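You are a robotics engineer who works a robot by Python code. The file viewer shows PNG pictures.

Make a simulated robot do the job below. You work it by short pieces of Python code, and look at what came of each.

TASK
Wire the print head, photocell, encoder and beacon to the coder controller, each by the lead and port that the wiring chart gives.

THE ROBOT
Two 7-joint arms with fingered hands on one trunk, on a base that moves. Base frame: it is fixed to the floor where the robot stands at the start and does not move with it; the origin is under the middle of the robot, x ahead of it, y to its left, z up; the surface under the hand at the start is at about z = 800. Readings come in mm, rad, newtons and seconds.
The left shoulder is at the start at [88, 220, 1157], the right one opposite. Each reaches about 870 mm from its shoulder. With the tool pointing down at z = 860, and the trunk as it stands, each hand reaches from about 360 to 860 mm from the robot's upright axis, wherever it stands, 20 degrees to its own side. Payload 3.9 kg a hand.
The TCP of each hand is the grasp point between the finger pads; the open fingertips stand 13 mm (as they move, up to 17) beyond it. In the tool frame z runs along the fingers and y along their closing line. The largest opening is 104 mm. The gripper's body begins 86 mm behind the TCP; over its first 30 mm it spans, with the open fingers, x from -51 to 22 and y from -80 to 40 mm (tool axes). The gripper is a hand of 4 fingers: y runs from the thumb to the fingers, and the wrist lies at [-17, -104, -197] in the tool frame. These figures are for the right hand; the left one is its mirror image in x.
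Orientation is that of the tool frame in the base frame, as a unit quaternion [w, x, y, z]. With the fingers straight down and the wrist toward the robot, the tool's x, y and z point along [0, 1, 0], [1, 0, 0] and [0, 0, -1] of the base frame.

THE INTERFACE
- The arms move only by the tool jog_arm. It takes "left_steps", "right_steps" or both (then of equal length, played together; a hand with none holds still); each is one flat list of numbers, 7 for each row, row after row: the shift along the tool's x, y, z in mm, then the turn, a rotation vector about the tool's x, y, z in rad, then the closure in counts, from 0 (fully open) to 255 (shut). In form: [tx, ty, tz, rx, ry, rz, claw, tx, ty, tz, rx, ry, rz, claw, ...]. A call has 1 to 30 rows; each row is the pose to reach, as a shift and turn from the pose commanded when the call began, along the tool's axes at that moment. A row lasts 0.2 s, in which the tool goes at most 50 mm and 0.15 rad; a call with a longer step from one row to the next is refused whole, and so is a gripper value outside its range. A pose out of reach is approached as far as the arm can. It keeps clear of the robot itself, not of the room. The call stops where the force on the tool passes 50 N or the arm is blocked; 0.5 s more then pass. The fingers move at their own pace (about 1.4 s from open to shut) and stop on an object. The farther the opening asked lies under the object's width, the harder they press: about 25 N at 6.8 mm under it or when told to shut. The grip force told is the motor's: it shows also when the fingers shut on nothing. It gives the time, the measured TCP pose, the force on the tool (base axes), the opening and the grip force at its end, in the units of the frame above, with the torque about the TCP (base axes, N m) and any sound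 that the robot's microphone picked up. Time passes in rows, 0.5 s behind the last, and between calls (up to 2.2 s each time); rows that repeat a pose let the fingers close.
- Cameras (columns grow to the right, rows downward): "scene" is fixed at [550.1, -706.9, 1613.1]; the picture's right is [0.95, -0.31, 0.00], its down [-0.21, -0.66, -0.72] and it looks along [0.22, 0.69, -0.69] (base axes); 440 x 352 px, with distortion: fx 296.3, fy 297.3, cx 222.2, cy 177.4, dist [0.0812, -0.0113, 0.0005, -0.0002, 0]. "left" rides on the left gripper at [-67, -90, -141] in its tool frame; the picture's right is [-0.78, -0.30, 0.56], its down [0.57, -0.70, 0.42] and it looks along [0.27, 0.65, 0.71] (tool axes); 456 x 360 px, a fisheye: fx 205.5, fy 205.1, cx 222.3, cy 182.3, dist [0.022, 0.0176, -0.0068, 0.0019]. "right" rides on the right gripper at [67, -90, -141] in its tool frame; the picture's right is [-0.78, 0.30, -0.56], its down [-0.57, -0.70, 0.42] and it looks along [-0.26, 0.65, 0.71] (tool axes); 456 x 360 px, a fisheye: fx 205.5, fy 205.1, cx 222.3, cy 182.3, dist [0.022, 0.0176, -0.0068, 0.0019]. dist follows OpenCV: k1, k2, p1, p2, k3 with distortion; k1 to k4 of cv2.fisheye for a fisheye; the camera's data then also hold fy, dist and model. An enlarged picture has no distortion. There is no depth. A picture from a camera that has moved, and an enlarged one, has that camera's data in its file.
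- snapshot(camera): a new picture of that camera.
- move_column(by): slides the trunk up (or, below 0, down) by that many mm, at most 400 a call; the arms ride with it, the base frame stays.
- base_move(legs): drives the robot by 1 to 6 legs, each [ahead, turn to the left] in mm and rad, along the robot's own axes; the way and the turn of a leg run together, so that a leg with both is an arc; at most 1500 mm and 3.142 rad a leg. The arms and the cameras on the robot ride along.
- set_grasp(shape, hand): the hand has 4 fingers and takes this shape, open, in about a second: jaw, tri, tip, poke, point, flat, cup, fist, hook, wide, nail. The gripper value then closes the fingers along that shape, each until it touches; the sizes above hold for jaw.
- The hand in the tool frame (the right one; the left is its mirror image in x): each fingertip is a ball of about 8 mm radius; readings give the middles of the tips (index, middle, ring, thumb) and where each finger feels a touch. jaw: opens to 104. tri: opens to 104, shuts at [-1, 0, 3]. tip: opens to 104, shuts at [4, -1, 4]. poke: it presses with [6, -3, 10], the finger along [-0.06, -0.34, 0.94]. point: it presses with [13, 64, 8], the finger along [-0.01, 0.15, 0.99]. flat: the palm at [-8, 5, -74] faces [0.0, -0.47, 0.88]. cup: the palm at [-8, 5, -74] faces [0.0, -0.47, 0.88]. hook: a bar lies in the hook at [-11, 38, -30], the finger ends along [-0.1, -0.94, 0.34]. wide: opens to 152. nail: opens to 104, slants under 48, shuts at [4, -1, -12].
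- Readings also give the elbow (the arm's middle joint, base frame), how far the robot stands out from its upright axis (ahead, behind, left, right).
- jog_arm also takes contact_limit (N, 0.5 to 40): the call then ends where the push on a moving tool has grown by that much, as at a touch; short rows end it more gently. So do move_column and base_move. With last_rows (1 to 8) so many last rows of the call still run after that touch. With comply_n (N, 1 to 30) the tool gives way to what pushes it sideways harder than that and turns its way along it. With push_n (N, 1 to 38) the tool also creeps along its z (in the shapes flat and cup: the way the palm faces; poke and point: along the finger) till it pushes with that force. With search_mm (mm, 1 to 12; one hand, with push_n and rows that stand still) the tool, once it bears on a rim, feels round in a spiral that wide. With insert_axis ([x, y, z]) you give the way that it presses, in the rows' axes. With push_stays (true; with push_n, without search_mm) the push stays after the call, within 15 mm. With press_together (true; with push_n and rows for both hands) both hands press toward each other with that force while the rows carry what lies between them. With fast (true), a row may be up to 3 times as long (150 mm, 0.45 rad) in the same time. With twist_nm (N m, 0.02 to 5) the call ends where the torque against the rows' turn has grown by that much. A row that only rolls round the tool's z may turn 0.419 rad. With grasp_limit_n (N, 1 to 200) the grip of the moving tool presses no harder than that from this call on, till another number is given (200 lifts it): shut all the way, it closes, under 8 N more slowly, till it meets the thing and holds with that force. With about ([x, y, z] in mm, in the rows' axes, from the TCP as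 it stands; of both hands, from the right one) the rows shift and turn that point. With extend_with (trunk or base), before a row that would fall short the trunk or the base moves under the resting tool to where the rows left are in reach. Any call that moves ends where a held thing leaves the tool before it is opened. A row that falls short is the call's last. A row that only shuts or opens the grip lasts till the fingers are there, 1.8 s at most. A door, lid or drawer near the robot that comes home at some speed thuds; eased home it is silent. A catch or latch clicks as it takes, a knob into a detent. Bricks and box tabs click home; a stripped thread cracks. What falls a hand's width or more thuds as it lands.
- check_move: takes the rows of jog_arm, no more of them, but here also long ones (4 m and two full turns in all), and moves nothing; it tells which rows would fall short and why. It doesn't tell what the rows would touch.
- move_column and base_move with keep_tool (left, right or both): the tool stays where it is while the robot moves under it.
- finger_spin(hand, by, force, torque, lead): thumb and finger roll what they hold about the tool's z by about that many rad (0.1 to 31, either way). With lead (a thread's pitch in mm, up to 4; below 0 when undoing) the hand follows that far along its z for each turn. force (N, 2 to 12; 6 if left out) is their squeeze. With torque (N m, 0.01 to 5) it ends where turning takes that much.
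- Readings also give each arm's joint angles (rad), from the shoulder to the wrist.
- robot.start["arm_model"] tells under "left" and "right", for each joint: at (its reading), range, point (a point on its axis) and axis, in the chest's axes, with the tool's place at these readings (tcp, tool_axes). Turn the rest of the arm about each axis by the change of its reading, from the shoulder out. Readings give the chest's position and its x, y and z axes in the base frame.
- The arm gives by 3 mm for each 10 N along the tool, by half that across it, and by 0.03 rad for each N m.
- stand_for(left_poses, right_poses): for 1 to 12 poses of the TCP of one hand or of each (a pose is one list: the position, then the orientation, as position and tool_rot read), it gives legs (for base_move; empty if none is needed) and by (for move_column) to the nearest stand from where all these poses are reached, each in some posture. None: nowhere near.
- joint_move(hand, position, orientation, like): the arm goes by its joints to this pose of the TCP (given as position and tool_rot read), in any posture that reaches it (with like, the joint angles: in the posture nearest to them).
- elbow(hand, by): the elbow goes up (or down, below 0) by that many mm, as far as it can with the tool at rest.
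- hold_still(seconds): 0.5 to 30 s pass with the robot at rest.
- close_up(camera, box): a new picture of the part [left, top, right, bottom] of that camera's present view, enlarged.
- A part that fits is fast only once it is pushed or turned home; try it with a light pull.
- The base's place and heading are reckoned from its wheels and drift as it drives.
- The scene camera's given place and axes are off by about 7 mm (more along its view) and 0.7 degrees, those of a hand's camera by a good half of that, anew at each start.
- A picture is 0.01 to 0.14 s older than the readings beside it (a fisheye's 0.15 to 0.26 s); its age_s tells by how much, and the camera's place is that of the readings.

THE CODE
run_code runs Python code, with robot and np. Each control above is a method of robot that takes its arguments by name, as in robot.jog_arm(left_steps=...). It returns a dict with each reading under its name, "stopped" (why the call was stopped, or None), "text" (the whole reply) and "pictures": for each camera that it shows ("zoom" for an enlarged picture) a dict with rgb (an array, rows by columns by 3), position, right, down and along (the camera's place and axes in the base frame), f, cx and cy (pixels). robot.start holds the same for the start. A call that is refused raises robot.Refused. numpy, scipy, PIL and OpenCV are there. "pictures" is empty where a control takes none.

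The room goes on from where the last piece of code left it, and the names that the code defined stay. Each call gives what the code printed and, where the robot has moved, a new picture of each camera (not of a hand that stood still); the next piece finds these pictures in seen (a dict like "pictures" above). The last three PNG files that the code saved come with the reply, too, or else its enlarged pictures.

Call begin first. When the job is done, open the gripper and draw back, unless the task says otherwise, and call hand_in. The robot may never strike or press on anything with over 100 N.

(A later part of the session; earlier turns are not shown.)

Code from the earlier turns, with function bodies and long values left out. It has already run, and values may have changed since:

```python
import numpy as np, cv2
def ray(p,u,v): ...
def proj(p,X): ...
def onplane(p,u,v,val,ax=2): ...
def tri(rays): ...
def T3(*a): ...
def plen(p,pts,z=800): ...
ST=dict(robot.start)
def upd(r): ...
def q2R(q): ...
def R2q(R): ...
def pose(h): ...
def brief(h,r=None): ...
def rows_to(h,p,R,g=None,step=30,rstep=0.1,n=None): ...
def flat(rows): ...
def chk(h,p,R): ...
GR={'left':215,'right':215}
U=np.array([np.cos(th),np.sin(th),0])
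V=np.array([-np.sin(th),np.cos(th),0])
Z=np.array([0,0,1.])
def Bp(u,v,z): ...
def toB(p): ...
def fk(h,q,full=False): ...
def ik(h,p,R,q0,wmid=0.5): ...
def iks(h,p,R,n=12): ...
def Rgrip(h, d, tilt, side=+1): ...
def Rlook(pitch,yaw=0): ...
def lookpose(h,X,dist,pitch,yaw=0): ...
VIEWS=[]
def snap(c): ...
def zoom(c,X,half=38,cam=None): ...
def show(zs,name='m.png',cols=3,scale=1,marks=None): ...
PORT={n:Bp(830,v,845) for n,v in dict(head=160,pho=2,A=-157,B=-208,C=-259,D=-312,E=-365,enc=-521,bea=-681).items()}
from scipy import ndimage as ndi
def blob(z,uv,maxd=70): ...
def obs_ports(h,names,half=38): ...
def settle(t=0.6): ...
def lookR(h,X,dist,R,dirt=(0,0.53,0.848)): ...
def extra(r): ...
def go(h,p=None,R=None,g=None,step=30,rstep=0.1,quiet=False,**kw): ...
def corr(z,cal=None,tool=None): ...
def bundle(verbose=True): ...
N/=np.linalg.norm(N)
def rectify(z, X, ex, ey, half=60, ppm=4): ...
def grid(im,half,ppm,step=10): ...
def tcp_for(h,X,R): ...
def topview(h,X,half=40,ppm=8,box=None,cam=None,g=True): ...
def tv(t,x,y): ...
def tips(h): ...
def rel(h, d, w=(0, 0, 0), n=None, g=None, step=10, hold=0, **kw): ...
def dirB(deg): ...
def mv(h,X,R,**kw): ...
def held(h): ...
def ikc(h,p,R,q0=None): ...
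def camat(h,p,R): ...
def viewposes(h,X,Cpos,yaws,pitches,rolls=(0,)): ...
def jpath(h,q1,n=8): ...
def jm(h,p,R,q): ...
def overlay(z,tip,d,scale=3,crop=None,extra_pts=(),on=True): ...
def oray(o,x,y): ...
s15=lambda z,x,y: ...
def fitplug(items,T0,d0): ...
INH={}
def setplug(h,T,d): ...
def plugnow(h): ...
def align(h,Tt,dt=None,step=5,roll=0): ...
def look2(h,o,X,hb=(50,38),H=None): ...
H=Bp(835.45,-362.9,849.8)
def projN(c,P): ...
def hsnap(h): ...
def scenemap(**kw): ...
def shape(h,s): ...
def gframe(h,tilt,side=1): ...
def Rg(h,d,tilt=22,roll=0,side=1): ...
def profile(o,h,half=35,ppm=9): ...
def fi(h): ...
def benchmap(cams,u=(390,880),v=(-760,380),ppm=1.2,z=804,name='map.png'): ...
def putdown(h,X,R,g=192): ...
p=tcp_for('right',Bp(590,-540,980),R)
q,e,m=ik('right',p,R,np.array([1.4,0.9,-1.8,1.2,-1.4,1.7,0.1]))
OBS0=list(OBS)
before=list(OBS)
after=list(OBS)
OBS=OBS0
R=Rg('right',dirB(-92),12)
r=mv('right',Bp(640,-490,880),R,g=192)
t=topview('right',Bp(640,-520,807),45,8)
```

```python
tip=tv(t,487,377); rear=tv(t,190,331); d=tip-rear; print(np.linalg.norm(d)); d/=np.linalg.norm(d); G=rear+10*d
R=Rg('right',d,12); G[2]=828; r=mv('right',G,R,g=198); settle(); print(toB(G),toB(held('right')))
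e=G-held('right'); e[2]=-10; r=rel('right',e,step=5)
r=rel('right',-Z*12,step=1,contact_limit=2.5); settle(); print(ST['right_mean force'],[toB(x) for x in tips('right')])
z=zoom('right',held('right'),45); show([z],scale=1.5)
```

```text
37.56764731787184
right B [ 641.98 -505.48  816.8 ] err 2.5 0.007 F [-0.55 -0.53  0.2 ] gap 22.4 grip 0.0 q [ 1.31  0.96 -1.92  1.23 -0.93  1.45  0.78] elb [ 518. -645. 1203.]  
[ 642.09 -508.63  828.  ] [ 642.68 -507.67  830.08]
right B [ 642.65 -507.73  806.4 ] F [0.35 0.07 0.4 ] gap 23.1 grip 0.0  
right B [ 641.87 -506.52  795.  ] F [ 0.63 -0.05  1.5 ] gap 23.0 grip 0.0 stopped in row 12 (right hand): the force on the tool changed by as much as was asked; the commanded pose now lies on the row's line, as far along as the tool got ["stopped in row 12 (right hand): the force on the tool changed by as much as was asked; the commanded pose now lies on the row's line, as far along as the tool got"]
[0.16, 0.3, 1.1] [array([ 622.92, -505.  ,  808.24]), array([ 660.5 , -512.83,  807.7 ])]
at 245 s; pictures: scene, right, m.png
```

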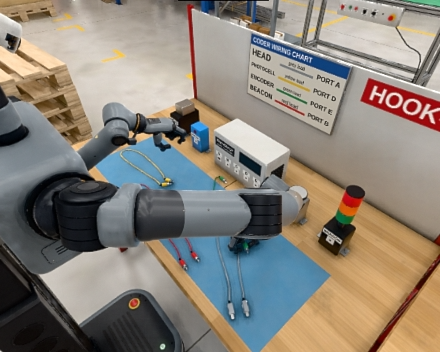

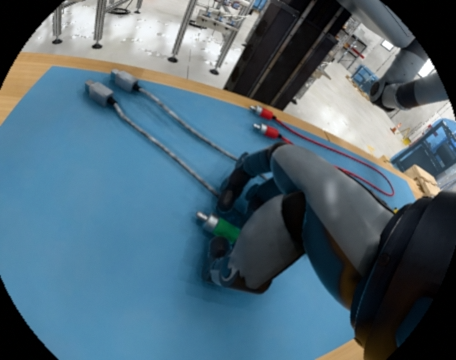

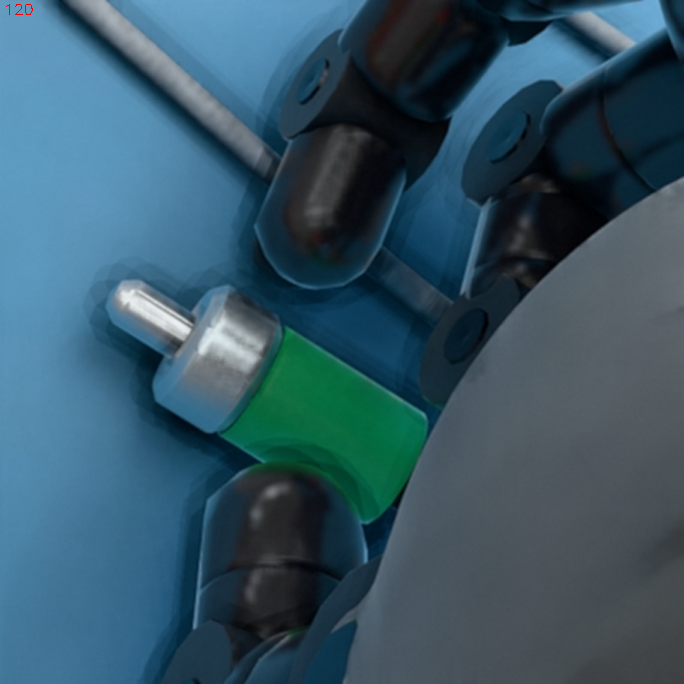

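```python
r=rel('right',U*2,n=1,hold=1)
r=rel('right',[0,0,0],n=1,g=255,hold=3,grasp_limit_n=5,push_n=2); fi('right')
r=rel('right',[0,0,0],n=1,g=255,hold=2,grasp_limit_n=10); fi('right'); z1=zoom('right',held('right'),45)
r=rel('right',Z*25,step=4,hold=2); fi('right')
r=rel('right',[0,0,0],n=1,g=255,hold=3,grasp_limit_n=18); fi('right')
z=zoom('right',held('right'),45); show([z1,z],scale=1.5)
```

```text
right B [ 643.43 -507.19  796.7 ] F [-0.03 -0.32  1.5 ] gap 23.7 grip 0.1  
right B [ 643.36 -506.83  796.8 ] F [-1.34 -0.08  2.  ] gap 9.4 grip 5.3  
   tips [7.4, 10.2, -11.9] [0.4, -14.6, -13.2] touch [[7.3, 4.3, -11.4], None, None, [0.9, -7.8, -12.3]]
right B [ 643.09 -506.71  796.6 ] F [-0.55  0.24  2.7 ] gap 7.9 grip 9.8  
   tips [8.2, 8.8, -12.5] [-1.9, -13.3, -13.4] touch [[6.8, 4.7, -10.8], None, None, [0.0, -7.6, -13.9]]
right B [ 643.3  -507.24  819.3 ] F [ 0.95 -0.08  0.1 ] gap 7.6 grip 10.1  
   tips [8.2, 8.8, -12.5] [-1.0, -14.3, -13.0] touch [[6.8, 4.6, -10.2], None, None, [0.3, -8.0, -11.9]]
right B [ 643.11 -507.16  819.1 ] F [0.53 0.97 0.6 ] gap 5.6 grip 17.6  
   tips [8.4, 7.8, -11.7] [-2.0, -13.2, -14.6] touch [[5.9, 3.5, -11.5], None, None, [-0.3, -7.7, -12.2]]
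at 252 s; pictures: scene, right, m.png
```

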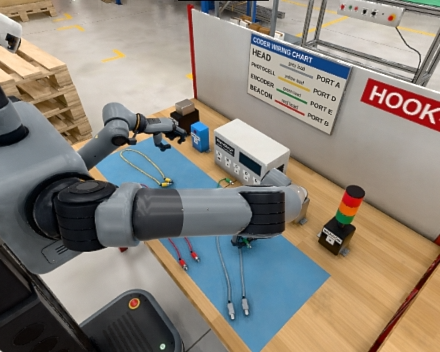

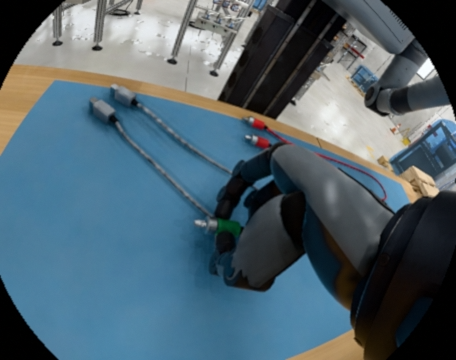

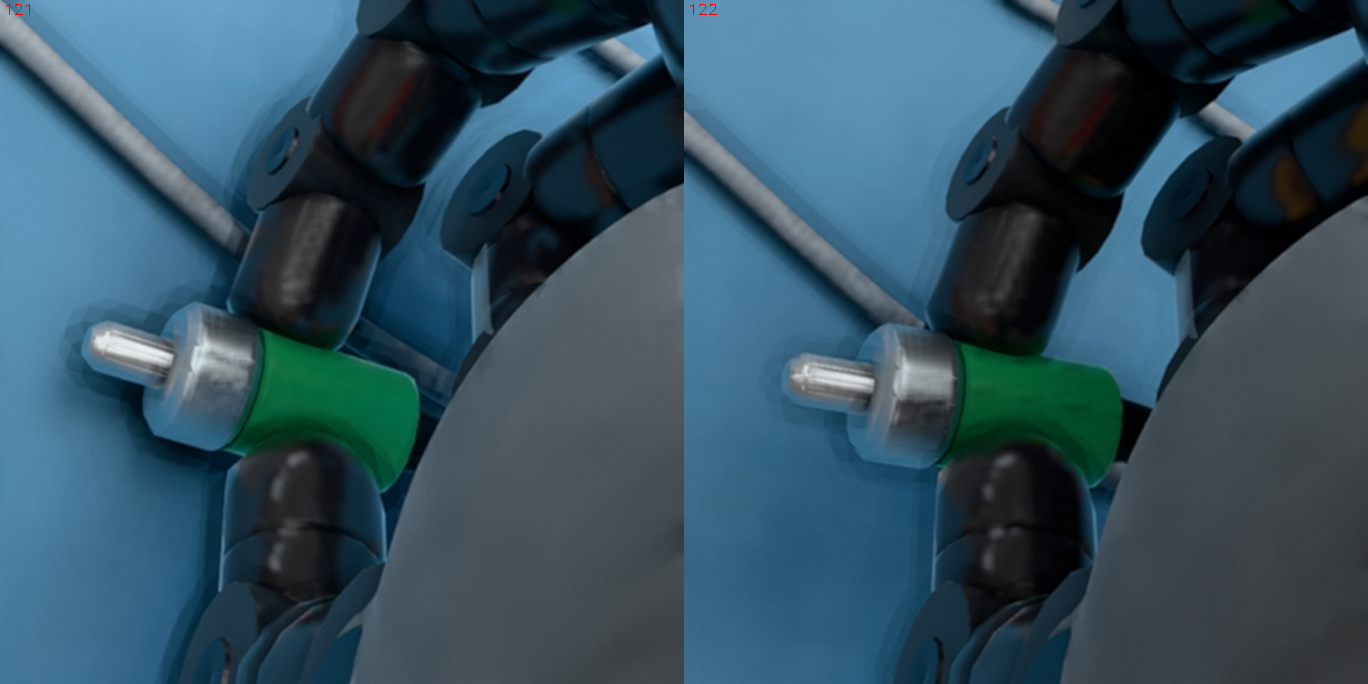

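```python
r=mv('right',Bp(700,-520,855),Rg('right',dirB(-50),12),step=12,rstep=0.07)
r=mv('right',PORT['enc']-65*N,Rg('right',dirB(8),12),step=12,rstep=0.07)
X=PORT['enc']-25*N
vp=viewposes('left',X,Bp(640,-280,900),[-40,-50,-60],[35,45,55])
```

```text
right B [ 699.64 -519.2   843.4 ] err 2.1 0.007 F [-0.74  0.32  0.2 ] gap 5.6 grip 17.7 q [ 1.47  0.81 -1.98  1.19 -1.29  1.61  0.2 ] elb [ 546. -599. 1225.]  
right B [ 770.24 -521.5   837.2 ] err 2.3 0.007 F [0.35 0.07 0.  ] gap 5.6 grip 17.9 q [ 1.61  0.82 -2.09  1.38 -1.75  1.31 -0.41] elb [ 545. -590. 1266.]  
0 -40 35 0 tcp [ 801. -328.  836.] [301. 110.] [ 0.37  0.3  -0.84  1.49 -0.02 -0.29  0.51] m 0.70
1 -40 45 0 tcp [ 808. -334.  864.] [323. 140.] [ 0.29  0.21 -0.73  1.47 -0.08 -0.12  0.44] m 0.61
2 -40 55 0 tcp [ 811. -336.  893.] [344. 169.] [ 0.23  0.15 -0.67  1.53  0.28 -0.01 -0.02] m 0.55
3 -50 35 0 tcp [ 791. -355.  836.] [272. 131.] [ 0.44  0.32 -0.87  1.52  0.48 -0.29  0.06] m 0.72
4 -50 45 0 tcp [ 796. -362.  864.] [293. 160.] [ 0.41  0.31 -0.83  1.53  0.58 -0.14 -0.08] m 0.71
5 -50 55 0 tcp [ 799. -365.  893.] [314. 190.] [ 0.42  0.35 -0.85  1.57  0.88  0.04 -0.34] m 0.75
6 -60 55 0 tcp [ 782. -391.  893.] [285. 211.] [ 0.4   0.24 -0.6   1.53  1.75 -0.38 -1.29] m 0.64
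at 258 s; pictures: scene, right
```

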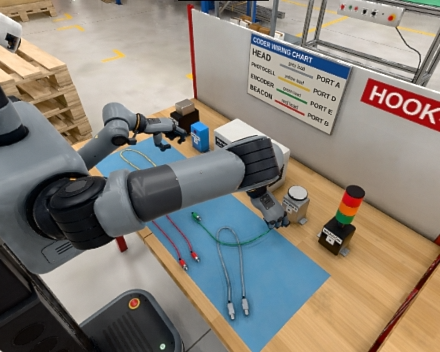

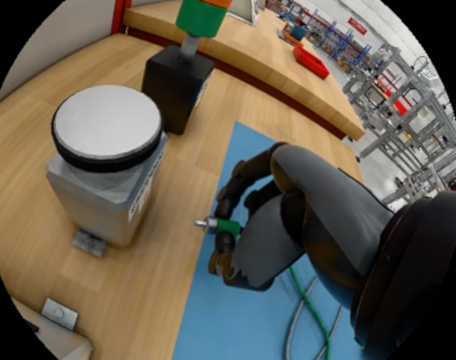

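```python
vp=viewposes('left',X,Bp(610,-260,915),[-38],[36]); p,R,q=vp[0]; print(chk('left',p,R))
r=go('left',p,R); settle(1)
def nominal(h,tilt=12,s=28):
    c,dt,dn=gframe(h,tilt); INH[h]=(c+s*dt,dt)
nominal('right')
a,b=look2('right','left',plugnow('right')[0],H=PORT['enc'])
```

```text
0 -38 36 0 tcp [ 774. -303.  854.] [306. 119.] [ 0.26  0.38 -0.82  1.67 -0.11 -0.34  0.58] m 0.78
every row is in reach
left fingertips at the last pose, as now bent (base frame): [[837.0, 15.0, 875.0], [804.0, 44.0, 889.0], [801.0, 65.0, 893.0], [806.0, 32.0, 852.0]]
left B [ 773.4  -300.91  853.2 ] err 2.3 0.002 F [-0.58 -0.08  0.  ] gap 25.9 grip 0.0 q [ 0.15  0.2  -0.66  1.71  0.17 -0.43  0.09] elb [322.   1. 931.]
at 262 s; pictures: scene, left, m.png
```

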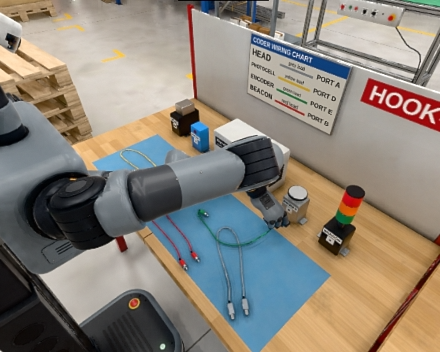

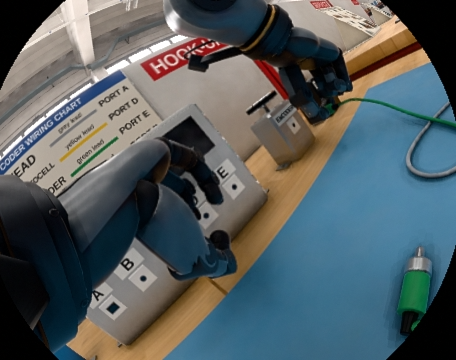

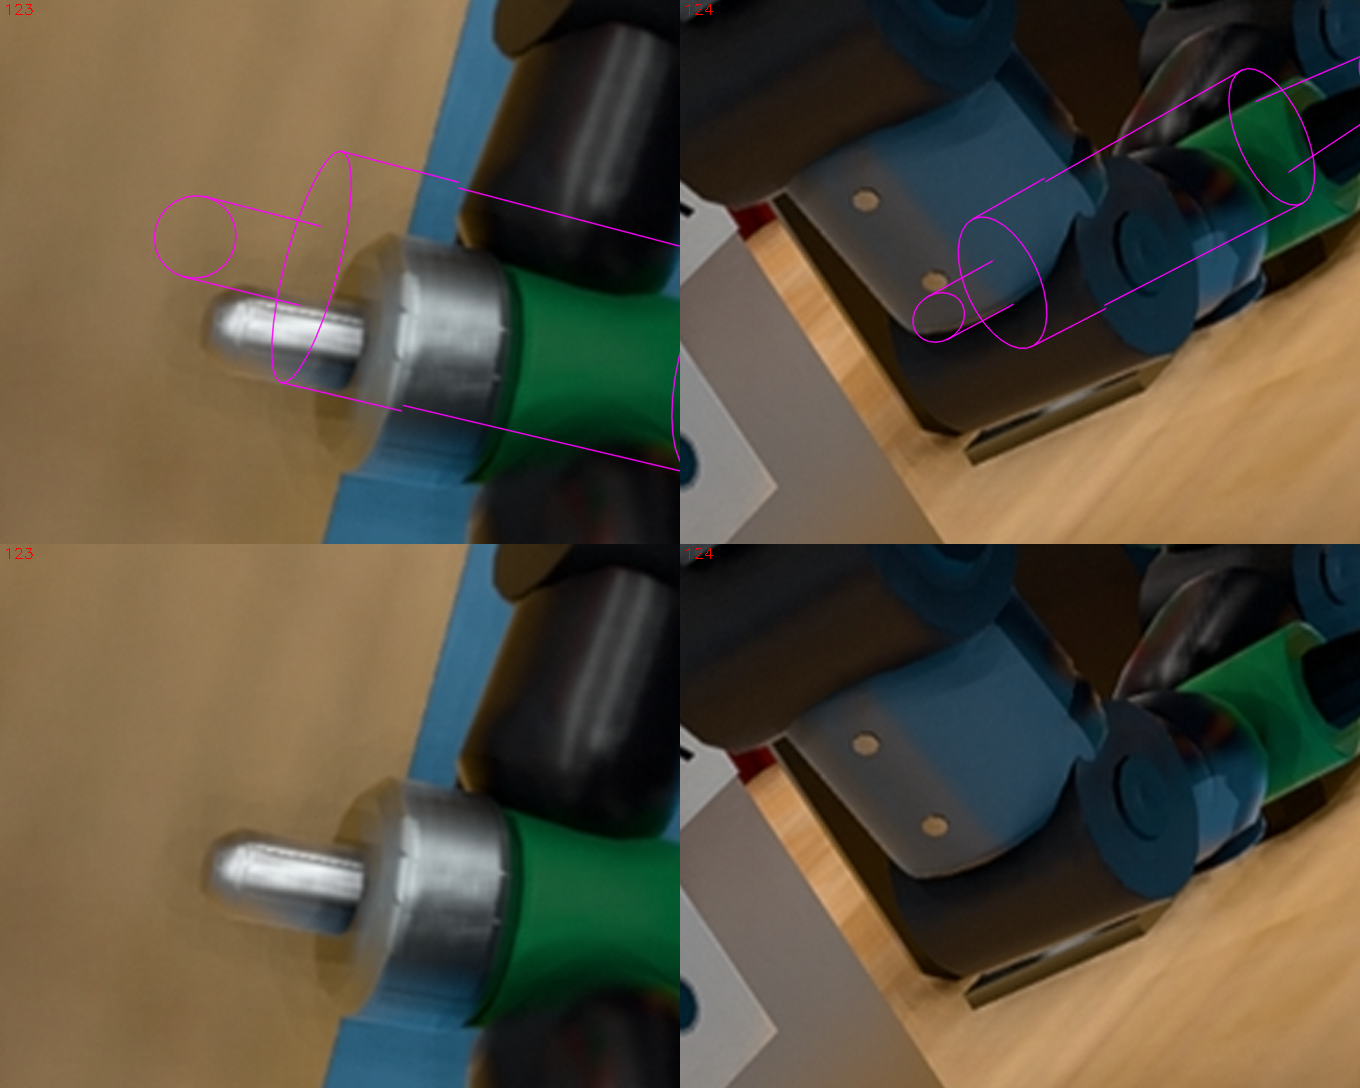

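```python
r=mv('right',PORT['enc']-62*N,Rg('right',dirB(5),12,42),step=12,rstep=0.06); settle(1)
nominal('right',12,25)
a,b=look2('right','left',plugnow('right')[0]-5*N,H=PORT['enc'],hb=(60,38))
```

```text
right B [ 770.02 -509.33  841.7 ] err 1.9 0.008 F [-0.33  0.25  0.5 ] gap 5.6 grip 17.9 q [ 1.33  1.19 -1.82  1.35 -1.23  0.97 -1.02] elb [ 481. -686. 1235.]
at 268 s; pictures: scene, right, m.png
```

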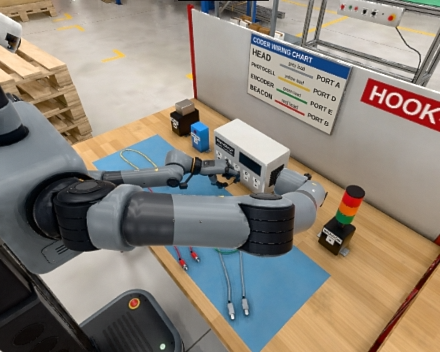

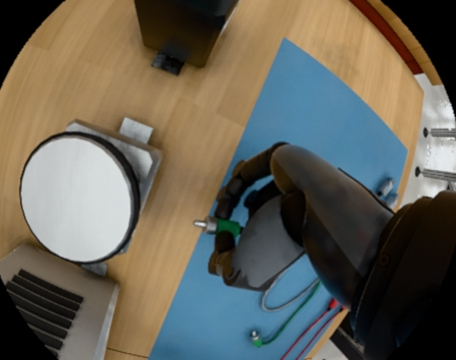

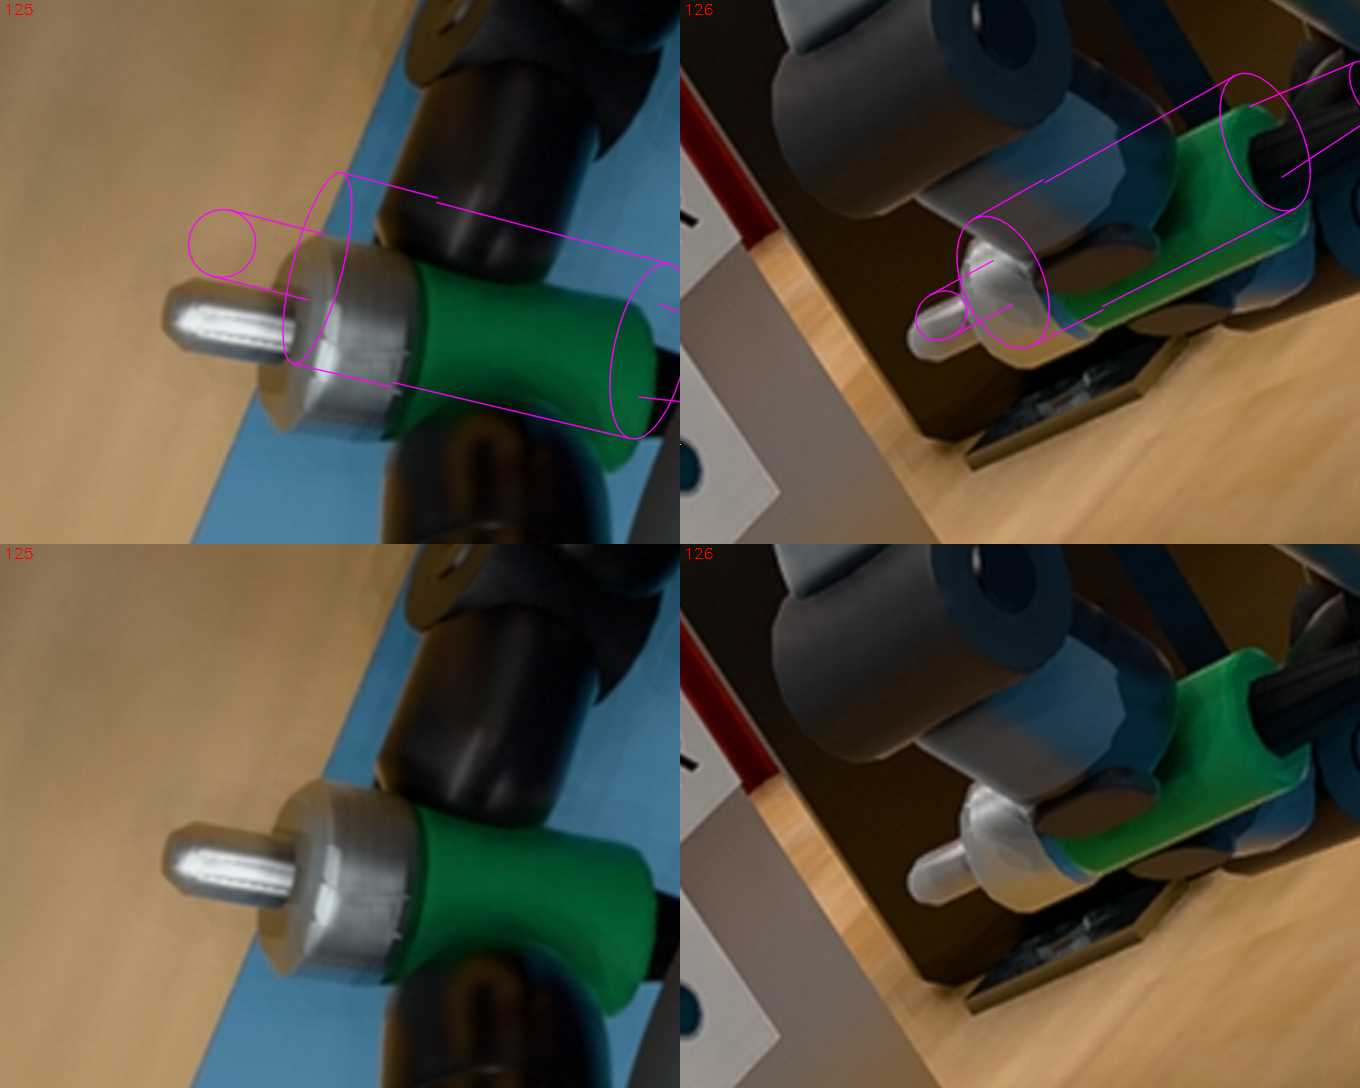

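```python
it=[(a,'p',2.5,197,314),(a,'e','col',370,243),(a,'e','col',340,437),(a,'e','body',430,267),(a,'e','body',620,297),(a,'e','body',600,470),(a,'e','pin',280,287),(a,'e','pin',280,362),
    (b,'p',2.5,251,338),(b,'e','body',420,330),(b,'e','body',610,249),(b,'e','body',510,131),(b,'e','body',560,107),(b,'p',38,595,173)]
T,d=fitplug(it,*plugnow('right')); setplug('right',T,d); print(INH['right'])
def holeray(h,n):
    z=zoom(h,PORT[n],30); bb=blob(z,proj(corr(z),PORT[n]),45); 
    o,rr=ray(corr(z),bb[0],bb[1]); X=o+rr*((PORT[n]-o)@N)/(rr@N); print('hole from',h,toB(X),'vs',toB(PORT[n]),'ray',toB(rr)); return X,(o,rr)
X,hr=holeray('left','enc')
o,rr=oray(b,251,338); print('obs offset at the tip',toB(np.cross(rr,np.cross(T-2.5*d-o,rr))))
show([overlay(a['z'],T,d),overlay(b['z'],T,d)])
```

```text
tip [ 796.67 -509.26  851.42] yaw 7.7 pitch 3.2 res [ 0.13 -0.03 -0.05  0.09  0.01 -0.51 -0.07 -0.23  0.39  0.08  0.07  0.12  0.01 -0.18  0.21  0.14  0.05  0.01  0.04 -0.09  0.15  0.22 -0.09]
(array([ 25.85, -11.3 ,  -3.82]), array([ 0.93, -0.32,  0.18]))
hole from left [ 835.85 -517.05  849.27] vs [ 835.86 -518.54  851.71] ray [ 0.66 -0.73 -0.19]
obs offset at the tip [ 0.71  0.55 -0.07]
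at 268 s; pictures: m.png
```

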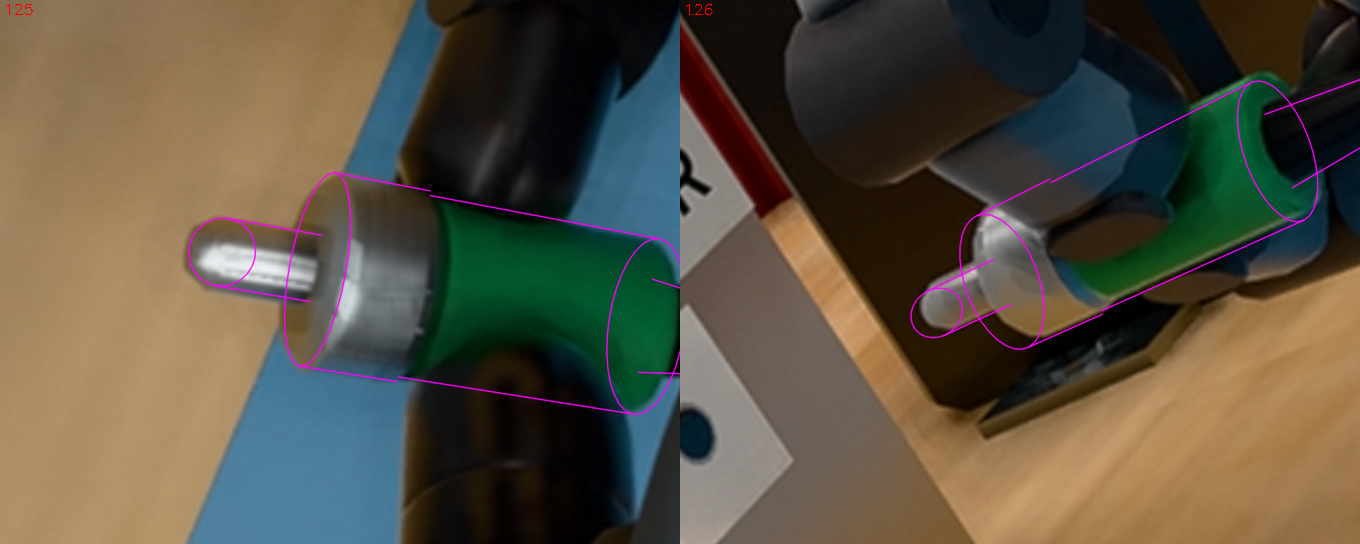

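```python
r=align('right',PORT['enc']-105*N,step=10)
X2,hr2=holeray('right','enc'); X,hr=holeray('left','enc')
H,e=tri([hr,hr2]); print(toB(H),e); show(VIEWS[-2:])
```

```text
right B [ 704.84 -515.45  843.2 ] F [ 1.13 -0.92  1.  ] gap 5.6 grip 18.0  
 tip-target [ 1.    0.06 -0.45] dir [-0.    0.01 -0.34] q [ 1.36  1.34 -1.88  1.6  -1.29  0.95 -0.81]
Traceback (most recent call last):
  File "code60", line 3, in <module>
    X2,hr2=holeray('right','enc'); X,hr=holeray('left','enc')
           ~~~~~~~^^^^^^^^^^^^^^^
  File "code59", line 7, in holeray
    o,rr=ray(corr(z),bb[0],bb[1]); X=o+rr*((PORT[n]-o)@N)/(rr@N); print('hole from',h,toB(X),'vs',toB(PORT[n]),'ray',toB(rr)); return X,(o,rr)
                     ~~^^^
TypeError: 'NoneType' object is not subscriptable
at 272 s; pictures: scene, right, 427_zoom.png
```

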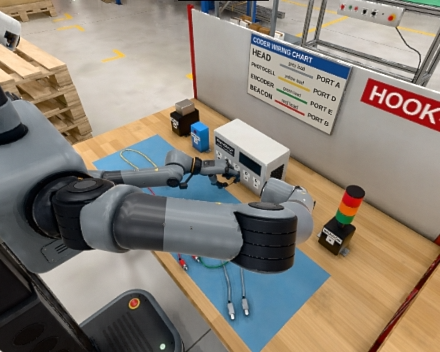

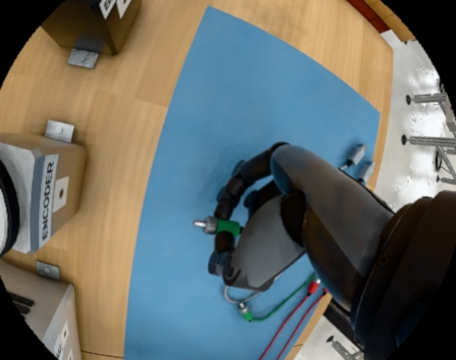

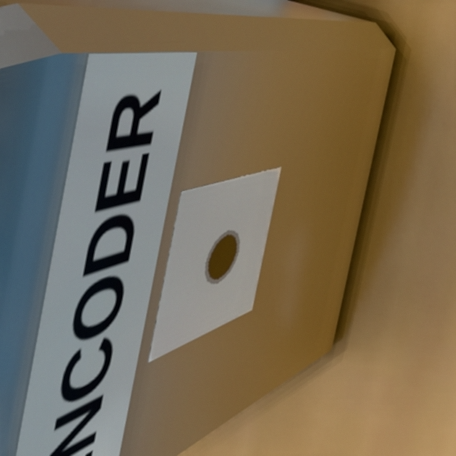

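```python
def blob(z,uv,maxd=70):
    g=ndi.gaussian_filter(z['rgb'].min(2).astype(float),0.7); u,v=uv; best=None
    for thr in [55,40,75]:
        lab,n=ndi.label(g<thr)
        for i,sl in enumerate(ndi.find_objects(lab)):
            m=lab==i+1; a=m.sum()
            if a<40 or a>9000: continue
            cy,cx=ndi.center_of_mass(m)
            if np.hypot(cx-u,cy-v)>maxd: continue
            cnt=cv2.findContours(m.astype(np.uint8),cv2.RETR_EXTERNAL,cv2.CHAIN_APPROX_NONE)[0][0]
            if cv2.contourArea(cnt)/max(1,cv2.contourArea(cv2.convexHull(cnt)))<0.9: continue
            ring=ndi.binary_dilation(m,iterations=9)&~ndi.binary_dilation(m,iterations=6)
            if np.percentile(g[ring],20)<thr+10: continue
            d=np.hypot(cx-u,cy-v)
            if best is None or d<best[0]: best=(d,cx,cy,a)
        if best: break
    return None if best is None else best[1:]
X2,hr2=holeray('right','enc'); X,hr=holeray('left','enc')
H,e=tri([hr,hr2]); print(toB(H),e)
r=align('right',H-10*N,step=10)
a,b=look2('right','left',H-12*N,H=H,hb=(60,36))
```

```text
hole from right [ 835.86 -519.12  854.71] vs [ 835.86 -518.54  851.71] ray [ 0.39  0.29 -0.87]
hole from left [ 835.85 -517.06  849.25] vs [ 835.86 -518.54  851.71] ray [ 0.66 -0.73 -0.19]
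[ 837.5  -517.85  849.33] [0.8, 0.8]
right B [ 799.59 -514.71  842.3 ] F [-0.05  0.13  0.5 ] gap 5.6 grip 18.2  
 tip-target [-1.09 -0.41  1.3 ] dir [-0.    0.09  0.41] q [ 1.32  1.09 -1.8   1.17 -1.17  1.05 -0.98]
at 277 s; pictures: scene, right, m.png
```

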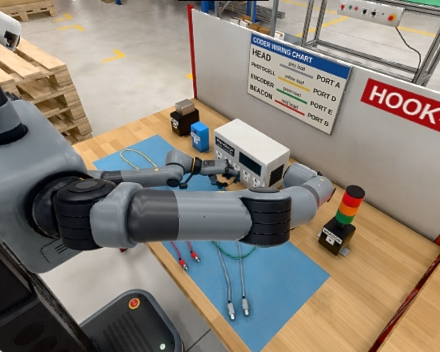

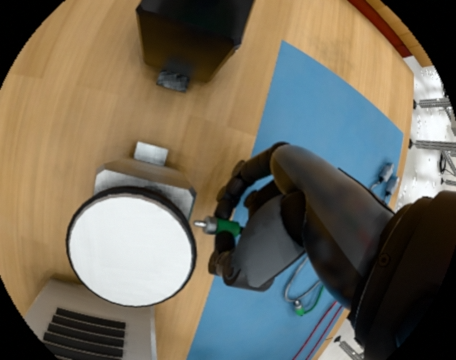

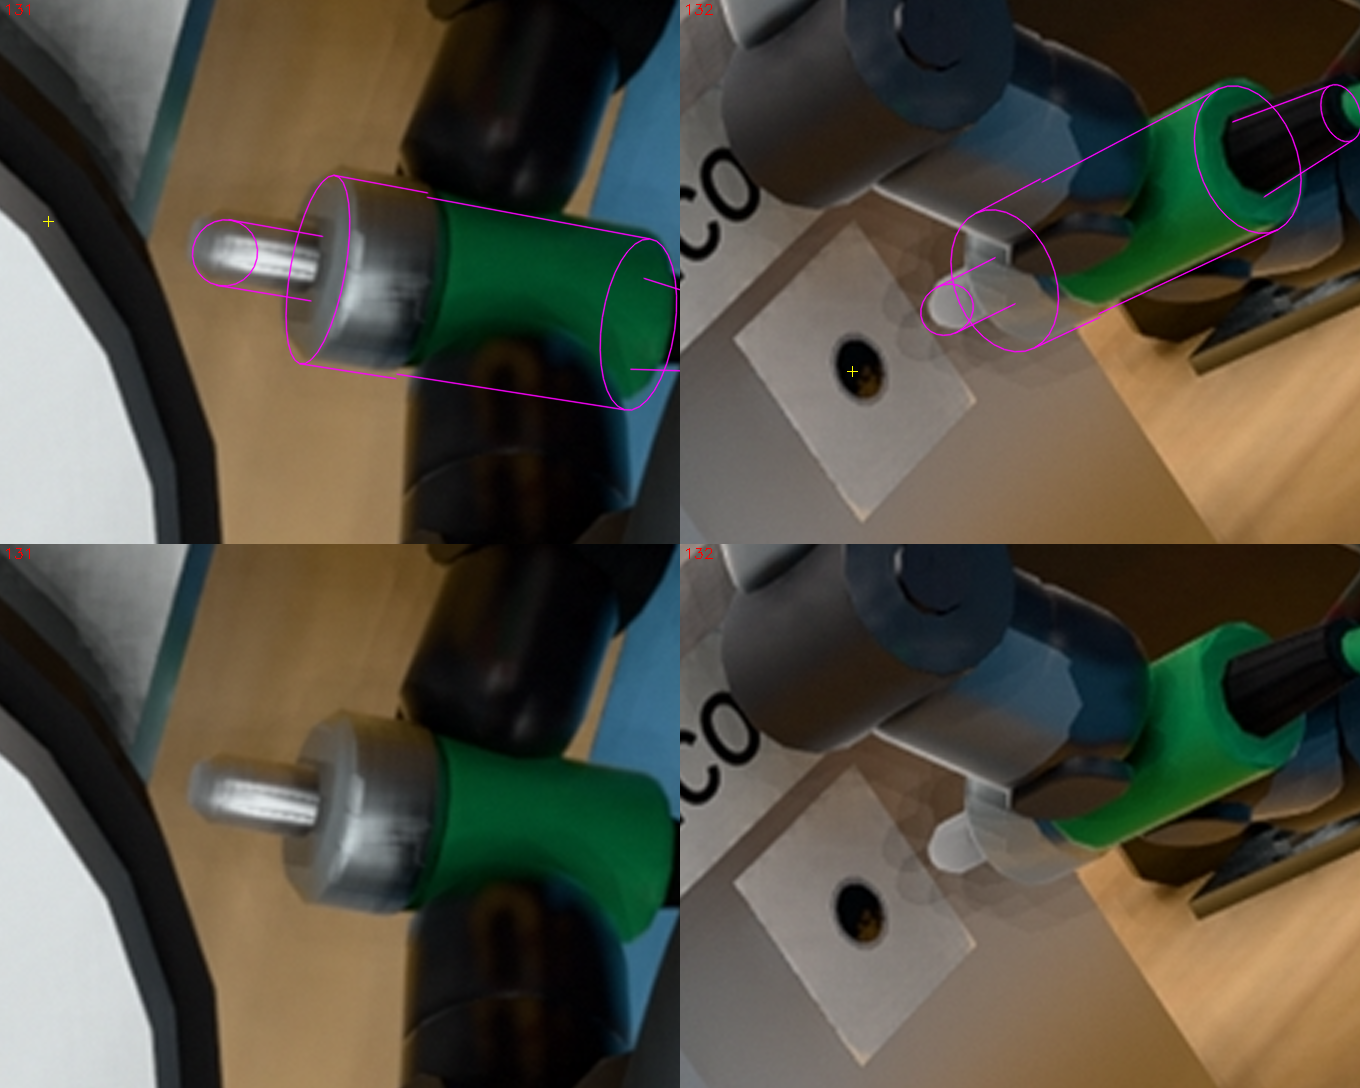

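```python
def obs_err(b,hpx,bpx,H):
    o,rh=oray(b,*hpx); _,rb=oray(b,*bpx); Hh=o+rh*((H-o)@rh)
    n=np.cross(rh,N); n/=np.linalg.norm(n); n*=np.sign(n[2])
    # closest approach of ball ray and the hole axis
    A=np.c_[rb,N]; s=np.linalg.lstsq(A,Hh-o,rcond=None)[0]; e=(o+rb*s[0]-Hh)@n
    print('offset %.2f along'%e,toB(n),' ball centre %.1f mm before the hole if in line'%s[1]); return e*n
e=obs_err(b,(181,369),(273,303),H); print(toB(plugnow('right')[0]-H))
r=rel('right',-e+0.5*V+6*N,step=3,hold=2); settle(); print(toB(plugnow('right')[0]-H))
r=rel('right',N*10,step=0.6,contact_limit=2.5); settle(0.5); print('tip-H',toB(plugnow('right')[0]-H),toB(ST['right_mean force']))
a,b=look2('right','left',H-12*N,H=H,hb=(60,36))
```

```text
offset 1.80 along [ 0.   -0.25  0.97]  ball centre 13.6 mm before the hole if in line
[-11.08  -0.47   1.3 ]
right B [ 806.81 -513.35  841.3 ] F [-0.03 -0.32  1.1 ] gap 5.5 grip 17.9  
[-3.77  0.86  0.6 ]
right B [ 812.56 -512.88  840.9 ] F [-0.71 -0.13  0.7 ] gap 5.4 grip 18.3 stopped in row 15 (right hand): the force on the tool changed by as much as was asked; the commanded pose now lies on the row's line, as far along as the tool got ["stopped in row 15 (right hand): the force on the tool changed by as much as was asked; the commanded pose now lies on the row's line, as far along as the tool got"]
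tip-H [2.   1.46 0.06] [-0.86  0.55 -0.06]
at 283 s; pictures: scene, right, m.png
```

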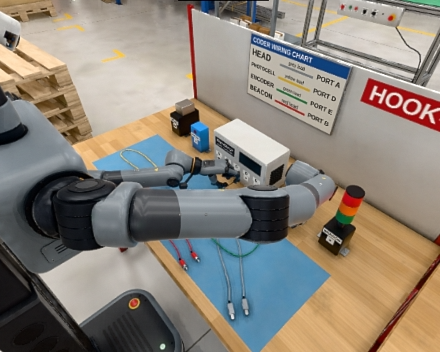

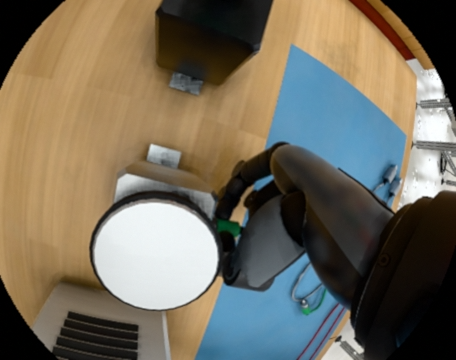

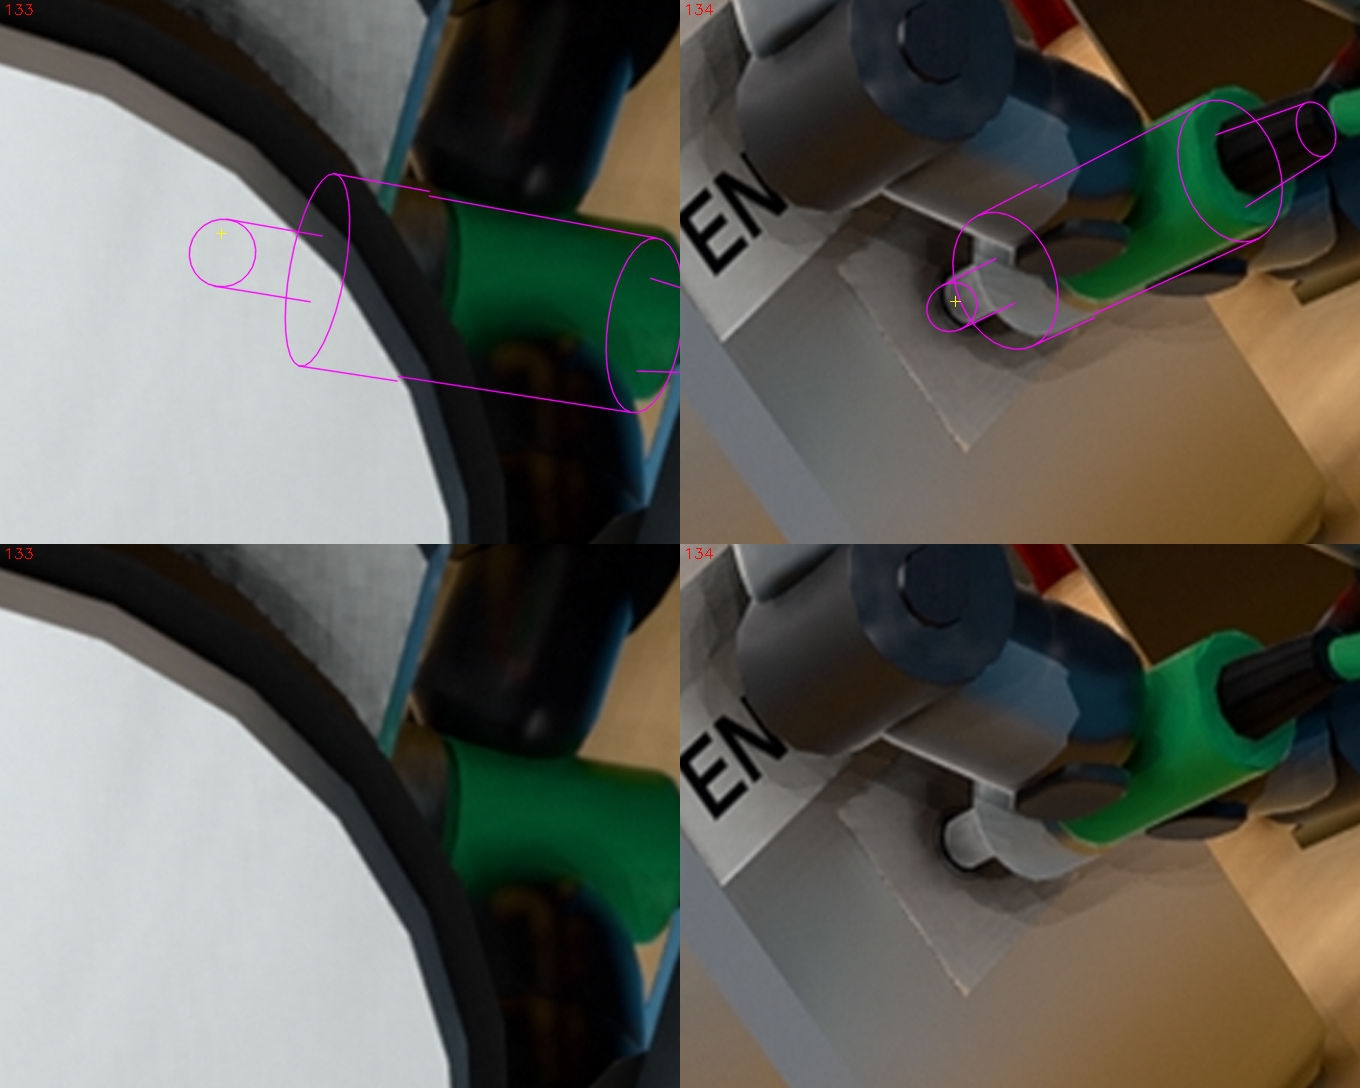

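```python
r=rel('right',N*8,step=0.5,contact_limit=6); settle(0.5); print('tip-H',toB(plugnow('right')[0]-H),toB(ST['right_mean force'])); fi('right')
a,b=look2('right','left',H-12*N,H=H,hb=(60,36))
```

```text
right B [ 815.03 -513.72  840.  ] F [-2.26  0.32 -0.5 ] gap 5.3 grip 17.7 stopped in row 14 (right hand): the force on the tool changed by as much as was asked; the commanded pose now lies on the row's line, as far along as the tool got ["stopped in row 14 (right hand): the force on the tool changed by as much as was asked; the commanded pose now lies on the row's line, as far along as the tool got"]
tip-H [ 4.47  0.57 -0.65] [-2.48 -0.41  0.28]
   tips [8.4, 7.8, -11.7] [-2.0, -12.9, -13.3] touch [[4.5, 3.6, -9.7], None, None, [0.4, -8.2, -11.9]]
at 286 s; pictures: scene, m.png
```

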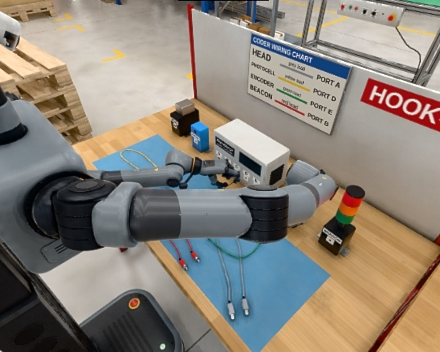

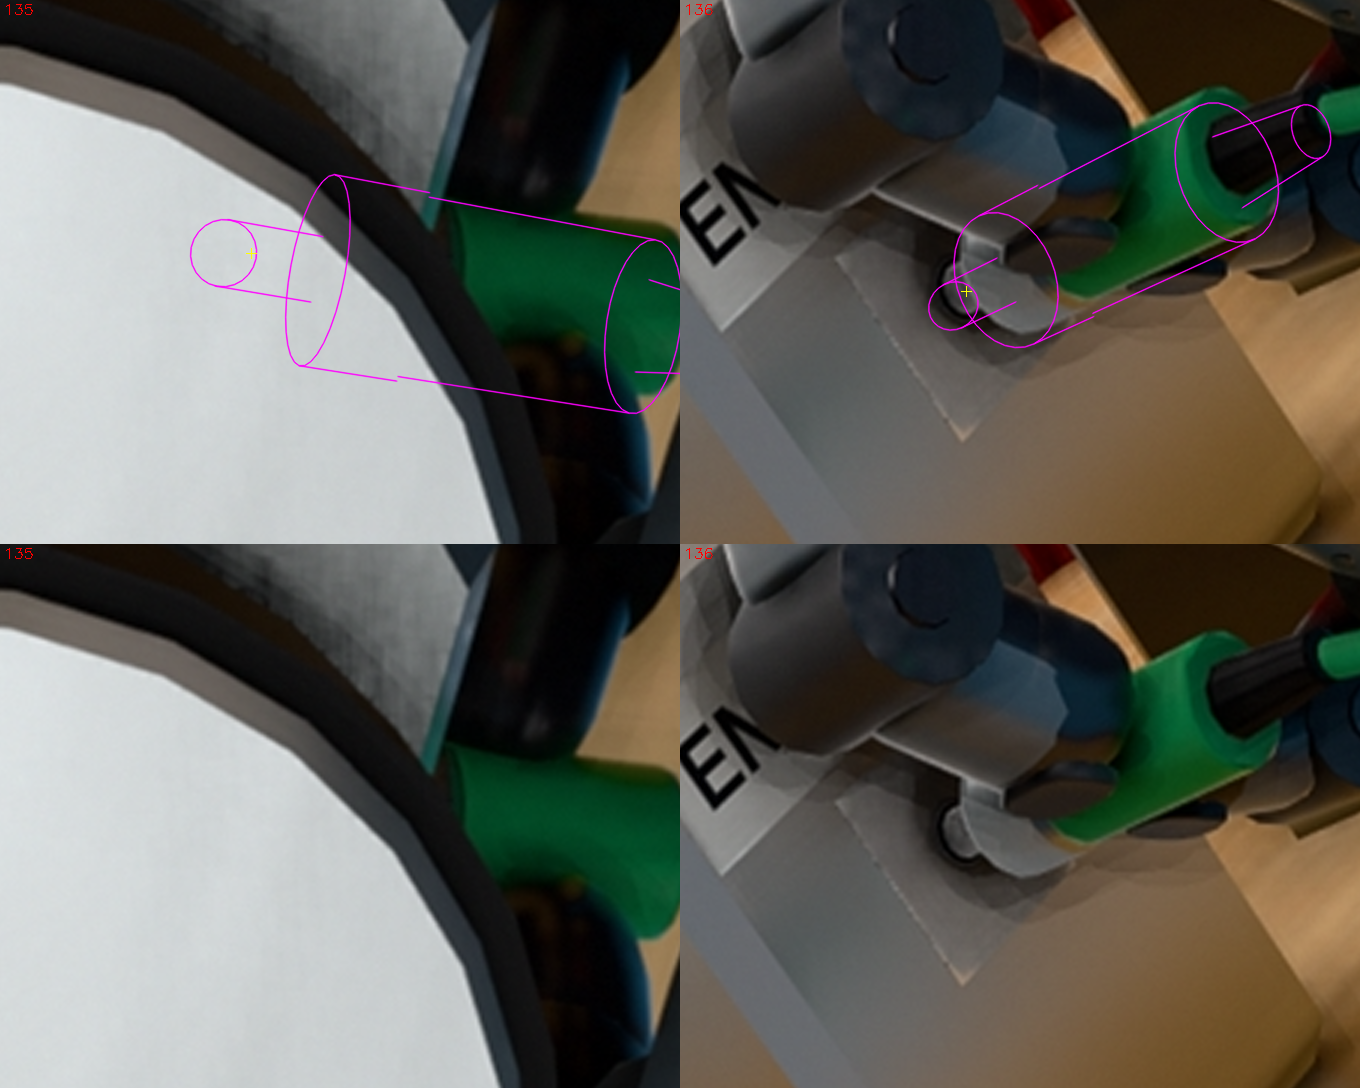

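```python
def pushsteps(h,H,n,st=1.5,fmax=13,dmax=13):
    for i in range(n):
        p0,R0=pose(h); dd=R0.T@N*st
        rows=[list(dd*k)+[0,0,0,GR[h]] for k in(0.5,1,1,1,1)]
        r=upd(robot.jog_arm(**{h+'_steps':flat(rows)})); F=toB(r[h+'_mean force']); dep=toB(plugnow(h)[0]-H)
        print('tip-H',dep,'F',F,'gap',r[h+'_finger_gap'],'grip',r[h+'_grip_force'],r['stopped'] or '',extra(r) or '')
        if r['stopped'] or -F[0]>fmax or dep[0]>dmax or extra(r): break
pushsteps('right',H,5,fmax=11)
fi('right'); a,b=look2('right','left',H-12*N,H=H,hb=(60,36))
```

```text
tip-H [ 4.69  0.58 -0.75] F [-6.36 -0.17  0.57] gap 5.5 grip 18.1  
tip-H [ 4.99  0.53 -0.98] F [-8.14  0.01  0.65] gap 5.5 grip 18.0  
tip-H [ 6.43 -0.42 -1.18] F [-10.19   0.05   0.68] gap 5.6 grip 17.8  
tip-H [ 7.09 -0.16 -1.38] F [-11.4   -0.14   1.24] gap 5.6 grip 18.3  
   tips [8.4, 7.8, -11.7] [-1.7, -13.3, -13.6] touch [[4.9, 4.2, -10.6], None, None, [0.0, -8.2, -11.7]]
at 291 s; pictures: scene, m.png
```

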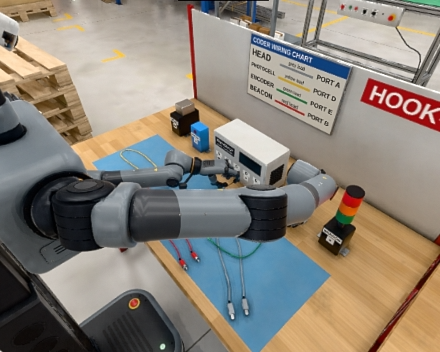

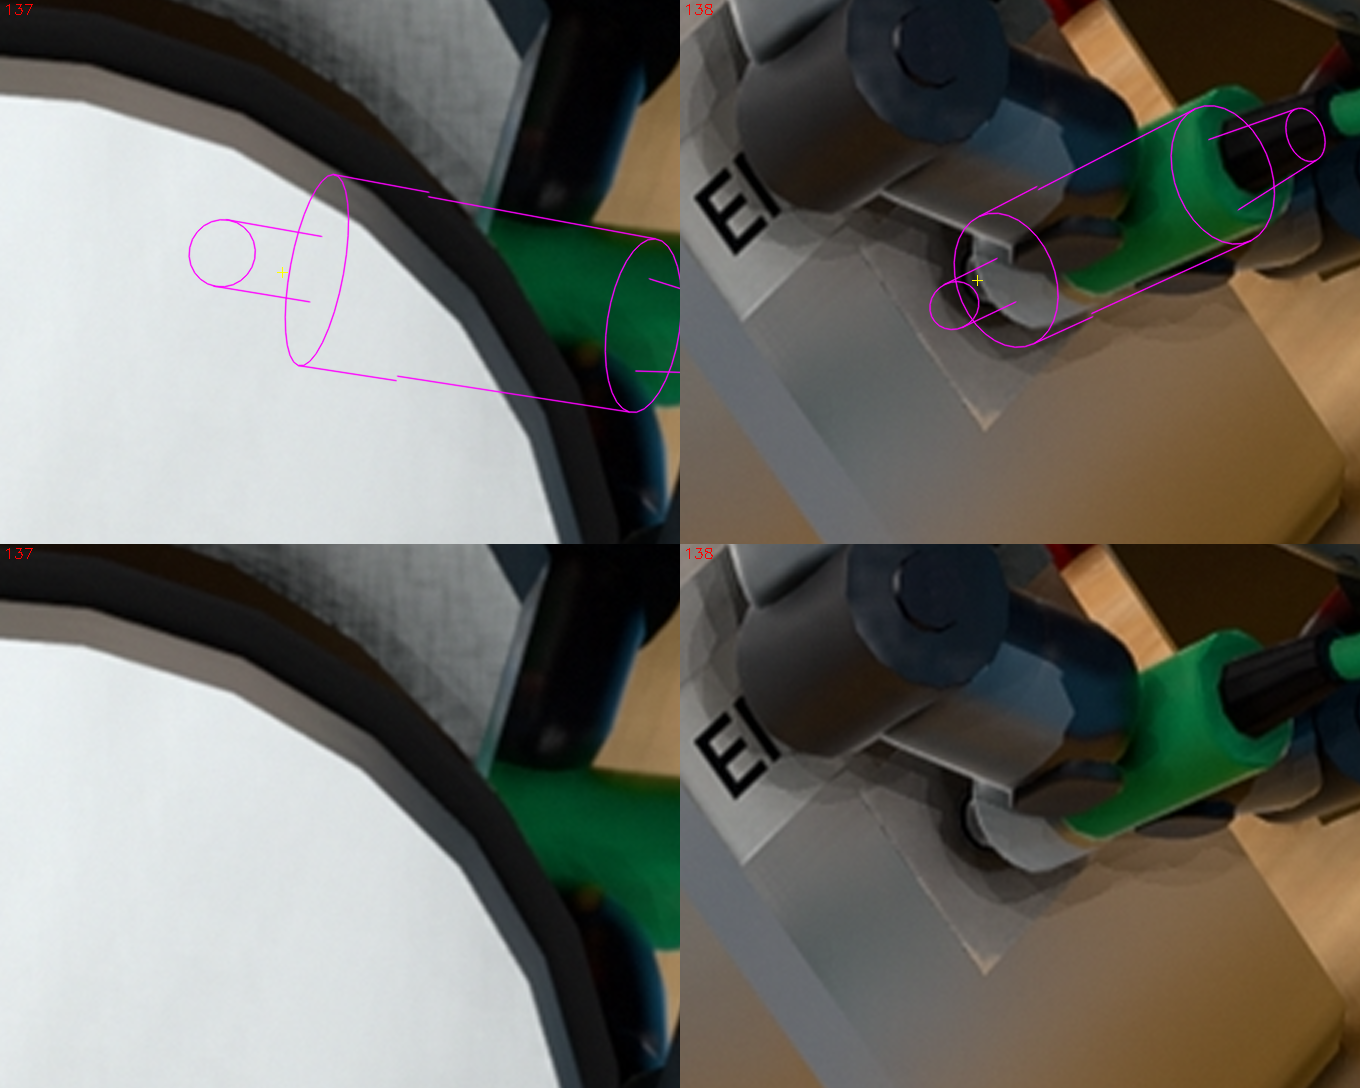

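```python
r=rel('right',[0,0,0],n=1,g=255,hold=2,grasp_limit_n=24)
pushsteps('right',H,5,fmax=17,dmax=15)
fi('right'); a,b=look2('right','left',H-12*N,H=H,hb=(60,36))
```

```text
right B [ 817.91 -513.86  839.7 ] F [-12.45  -0.1    0.9 ] gap 5.7 grip 24.0  
tip-H [ 7.81  0.18 -0.87] F [-13.42   0.14   0.38] gap 5.7 grip 24.4  
tip-H [10.47 -1.2  -0.52] F [-10.77   0.05   0.14] gap 5.7 grip 23.7  ['heard: snap']
   tips [8.4, 7.8, -11.7] [-1.7, -13.3, -13.6] touch [[4.9, 4.1, -10.3], None, None, [-0.5, -8.0, -13.1]]
at 294 s; pictures: scene, right, m.png
```

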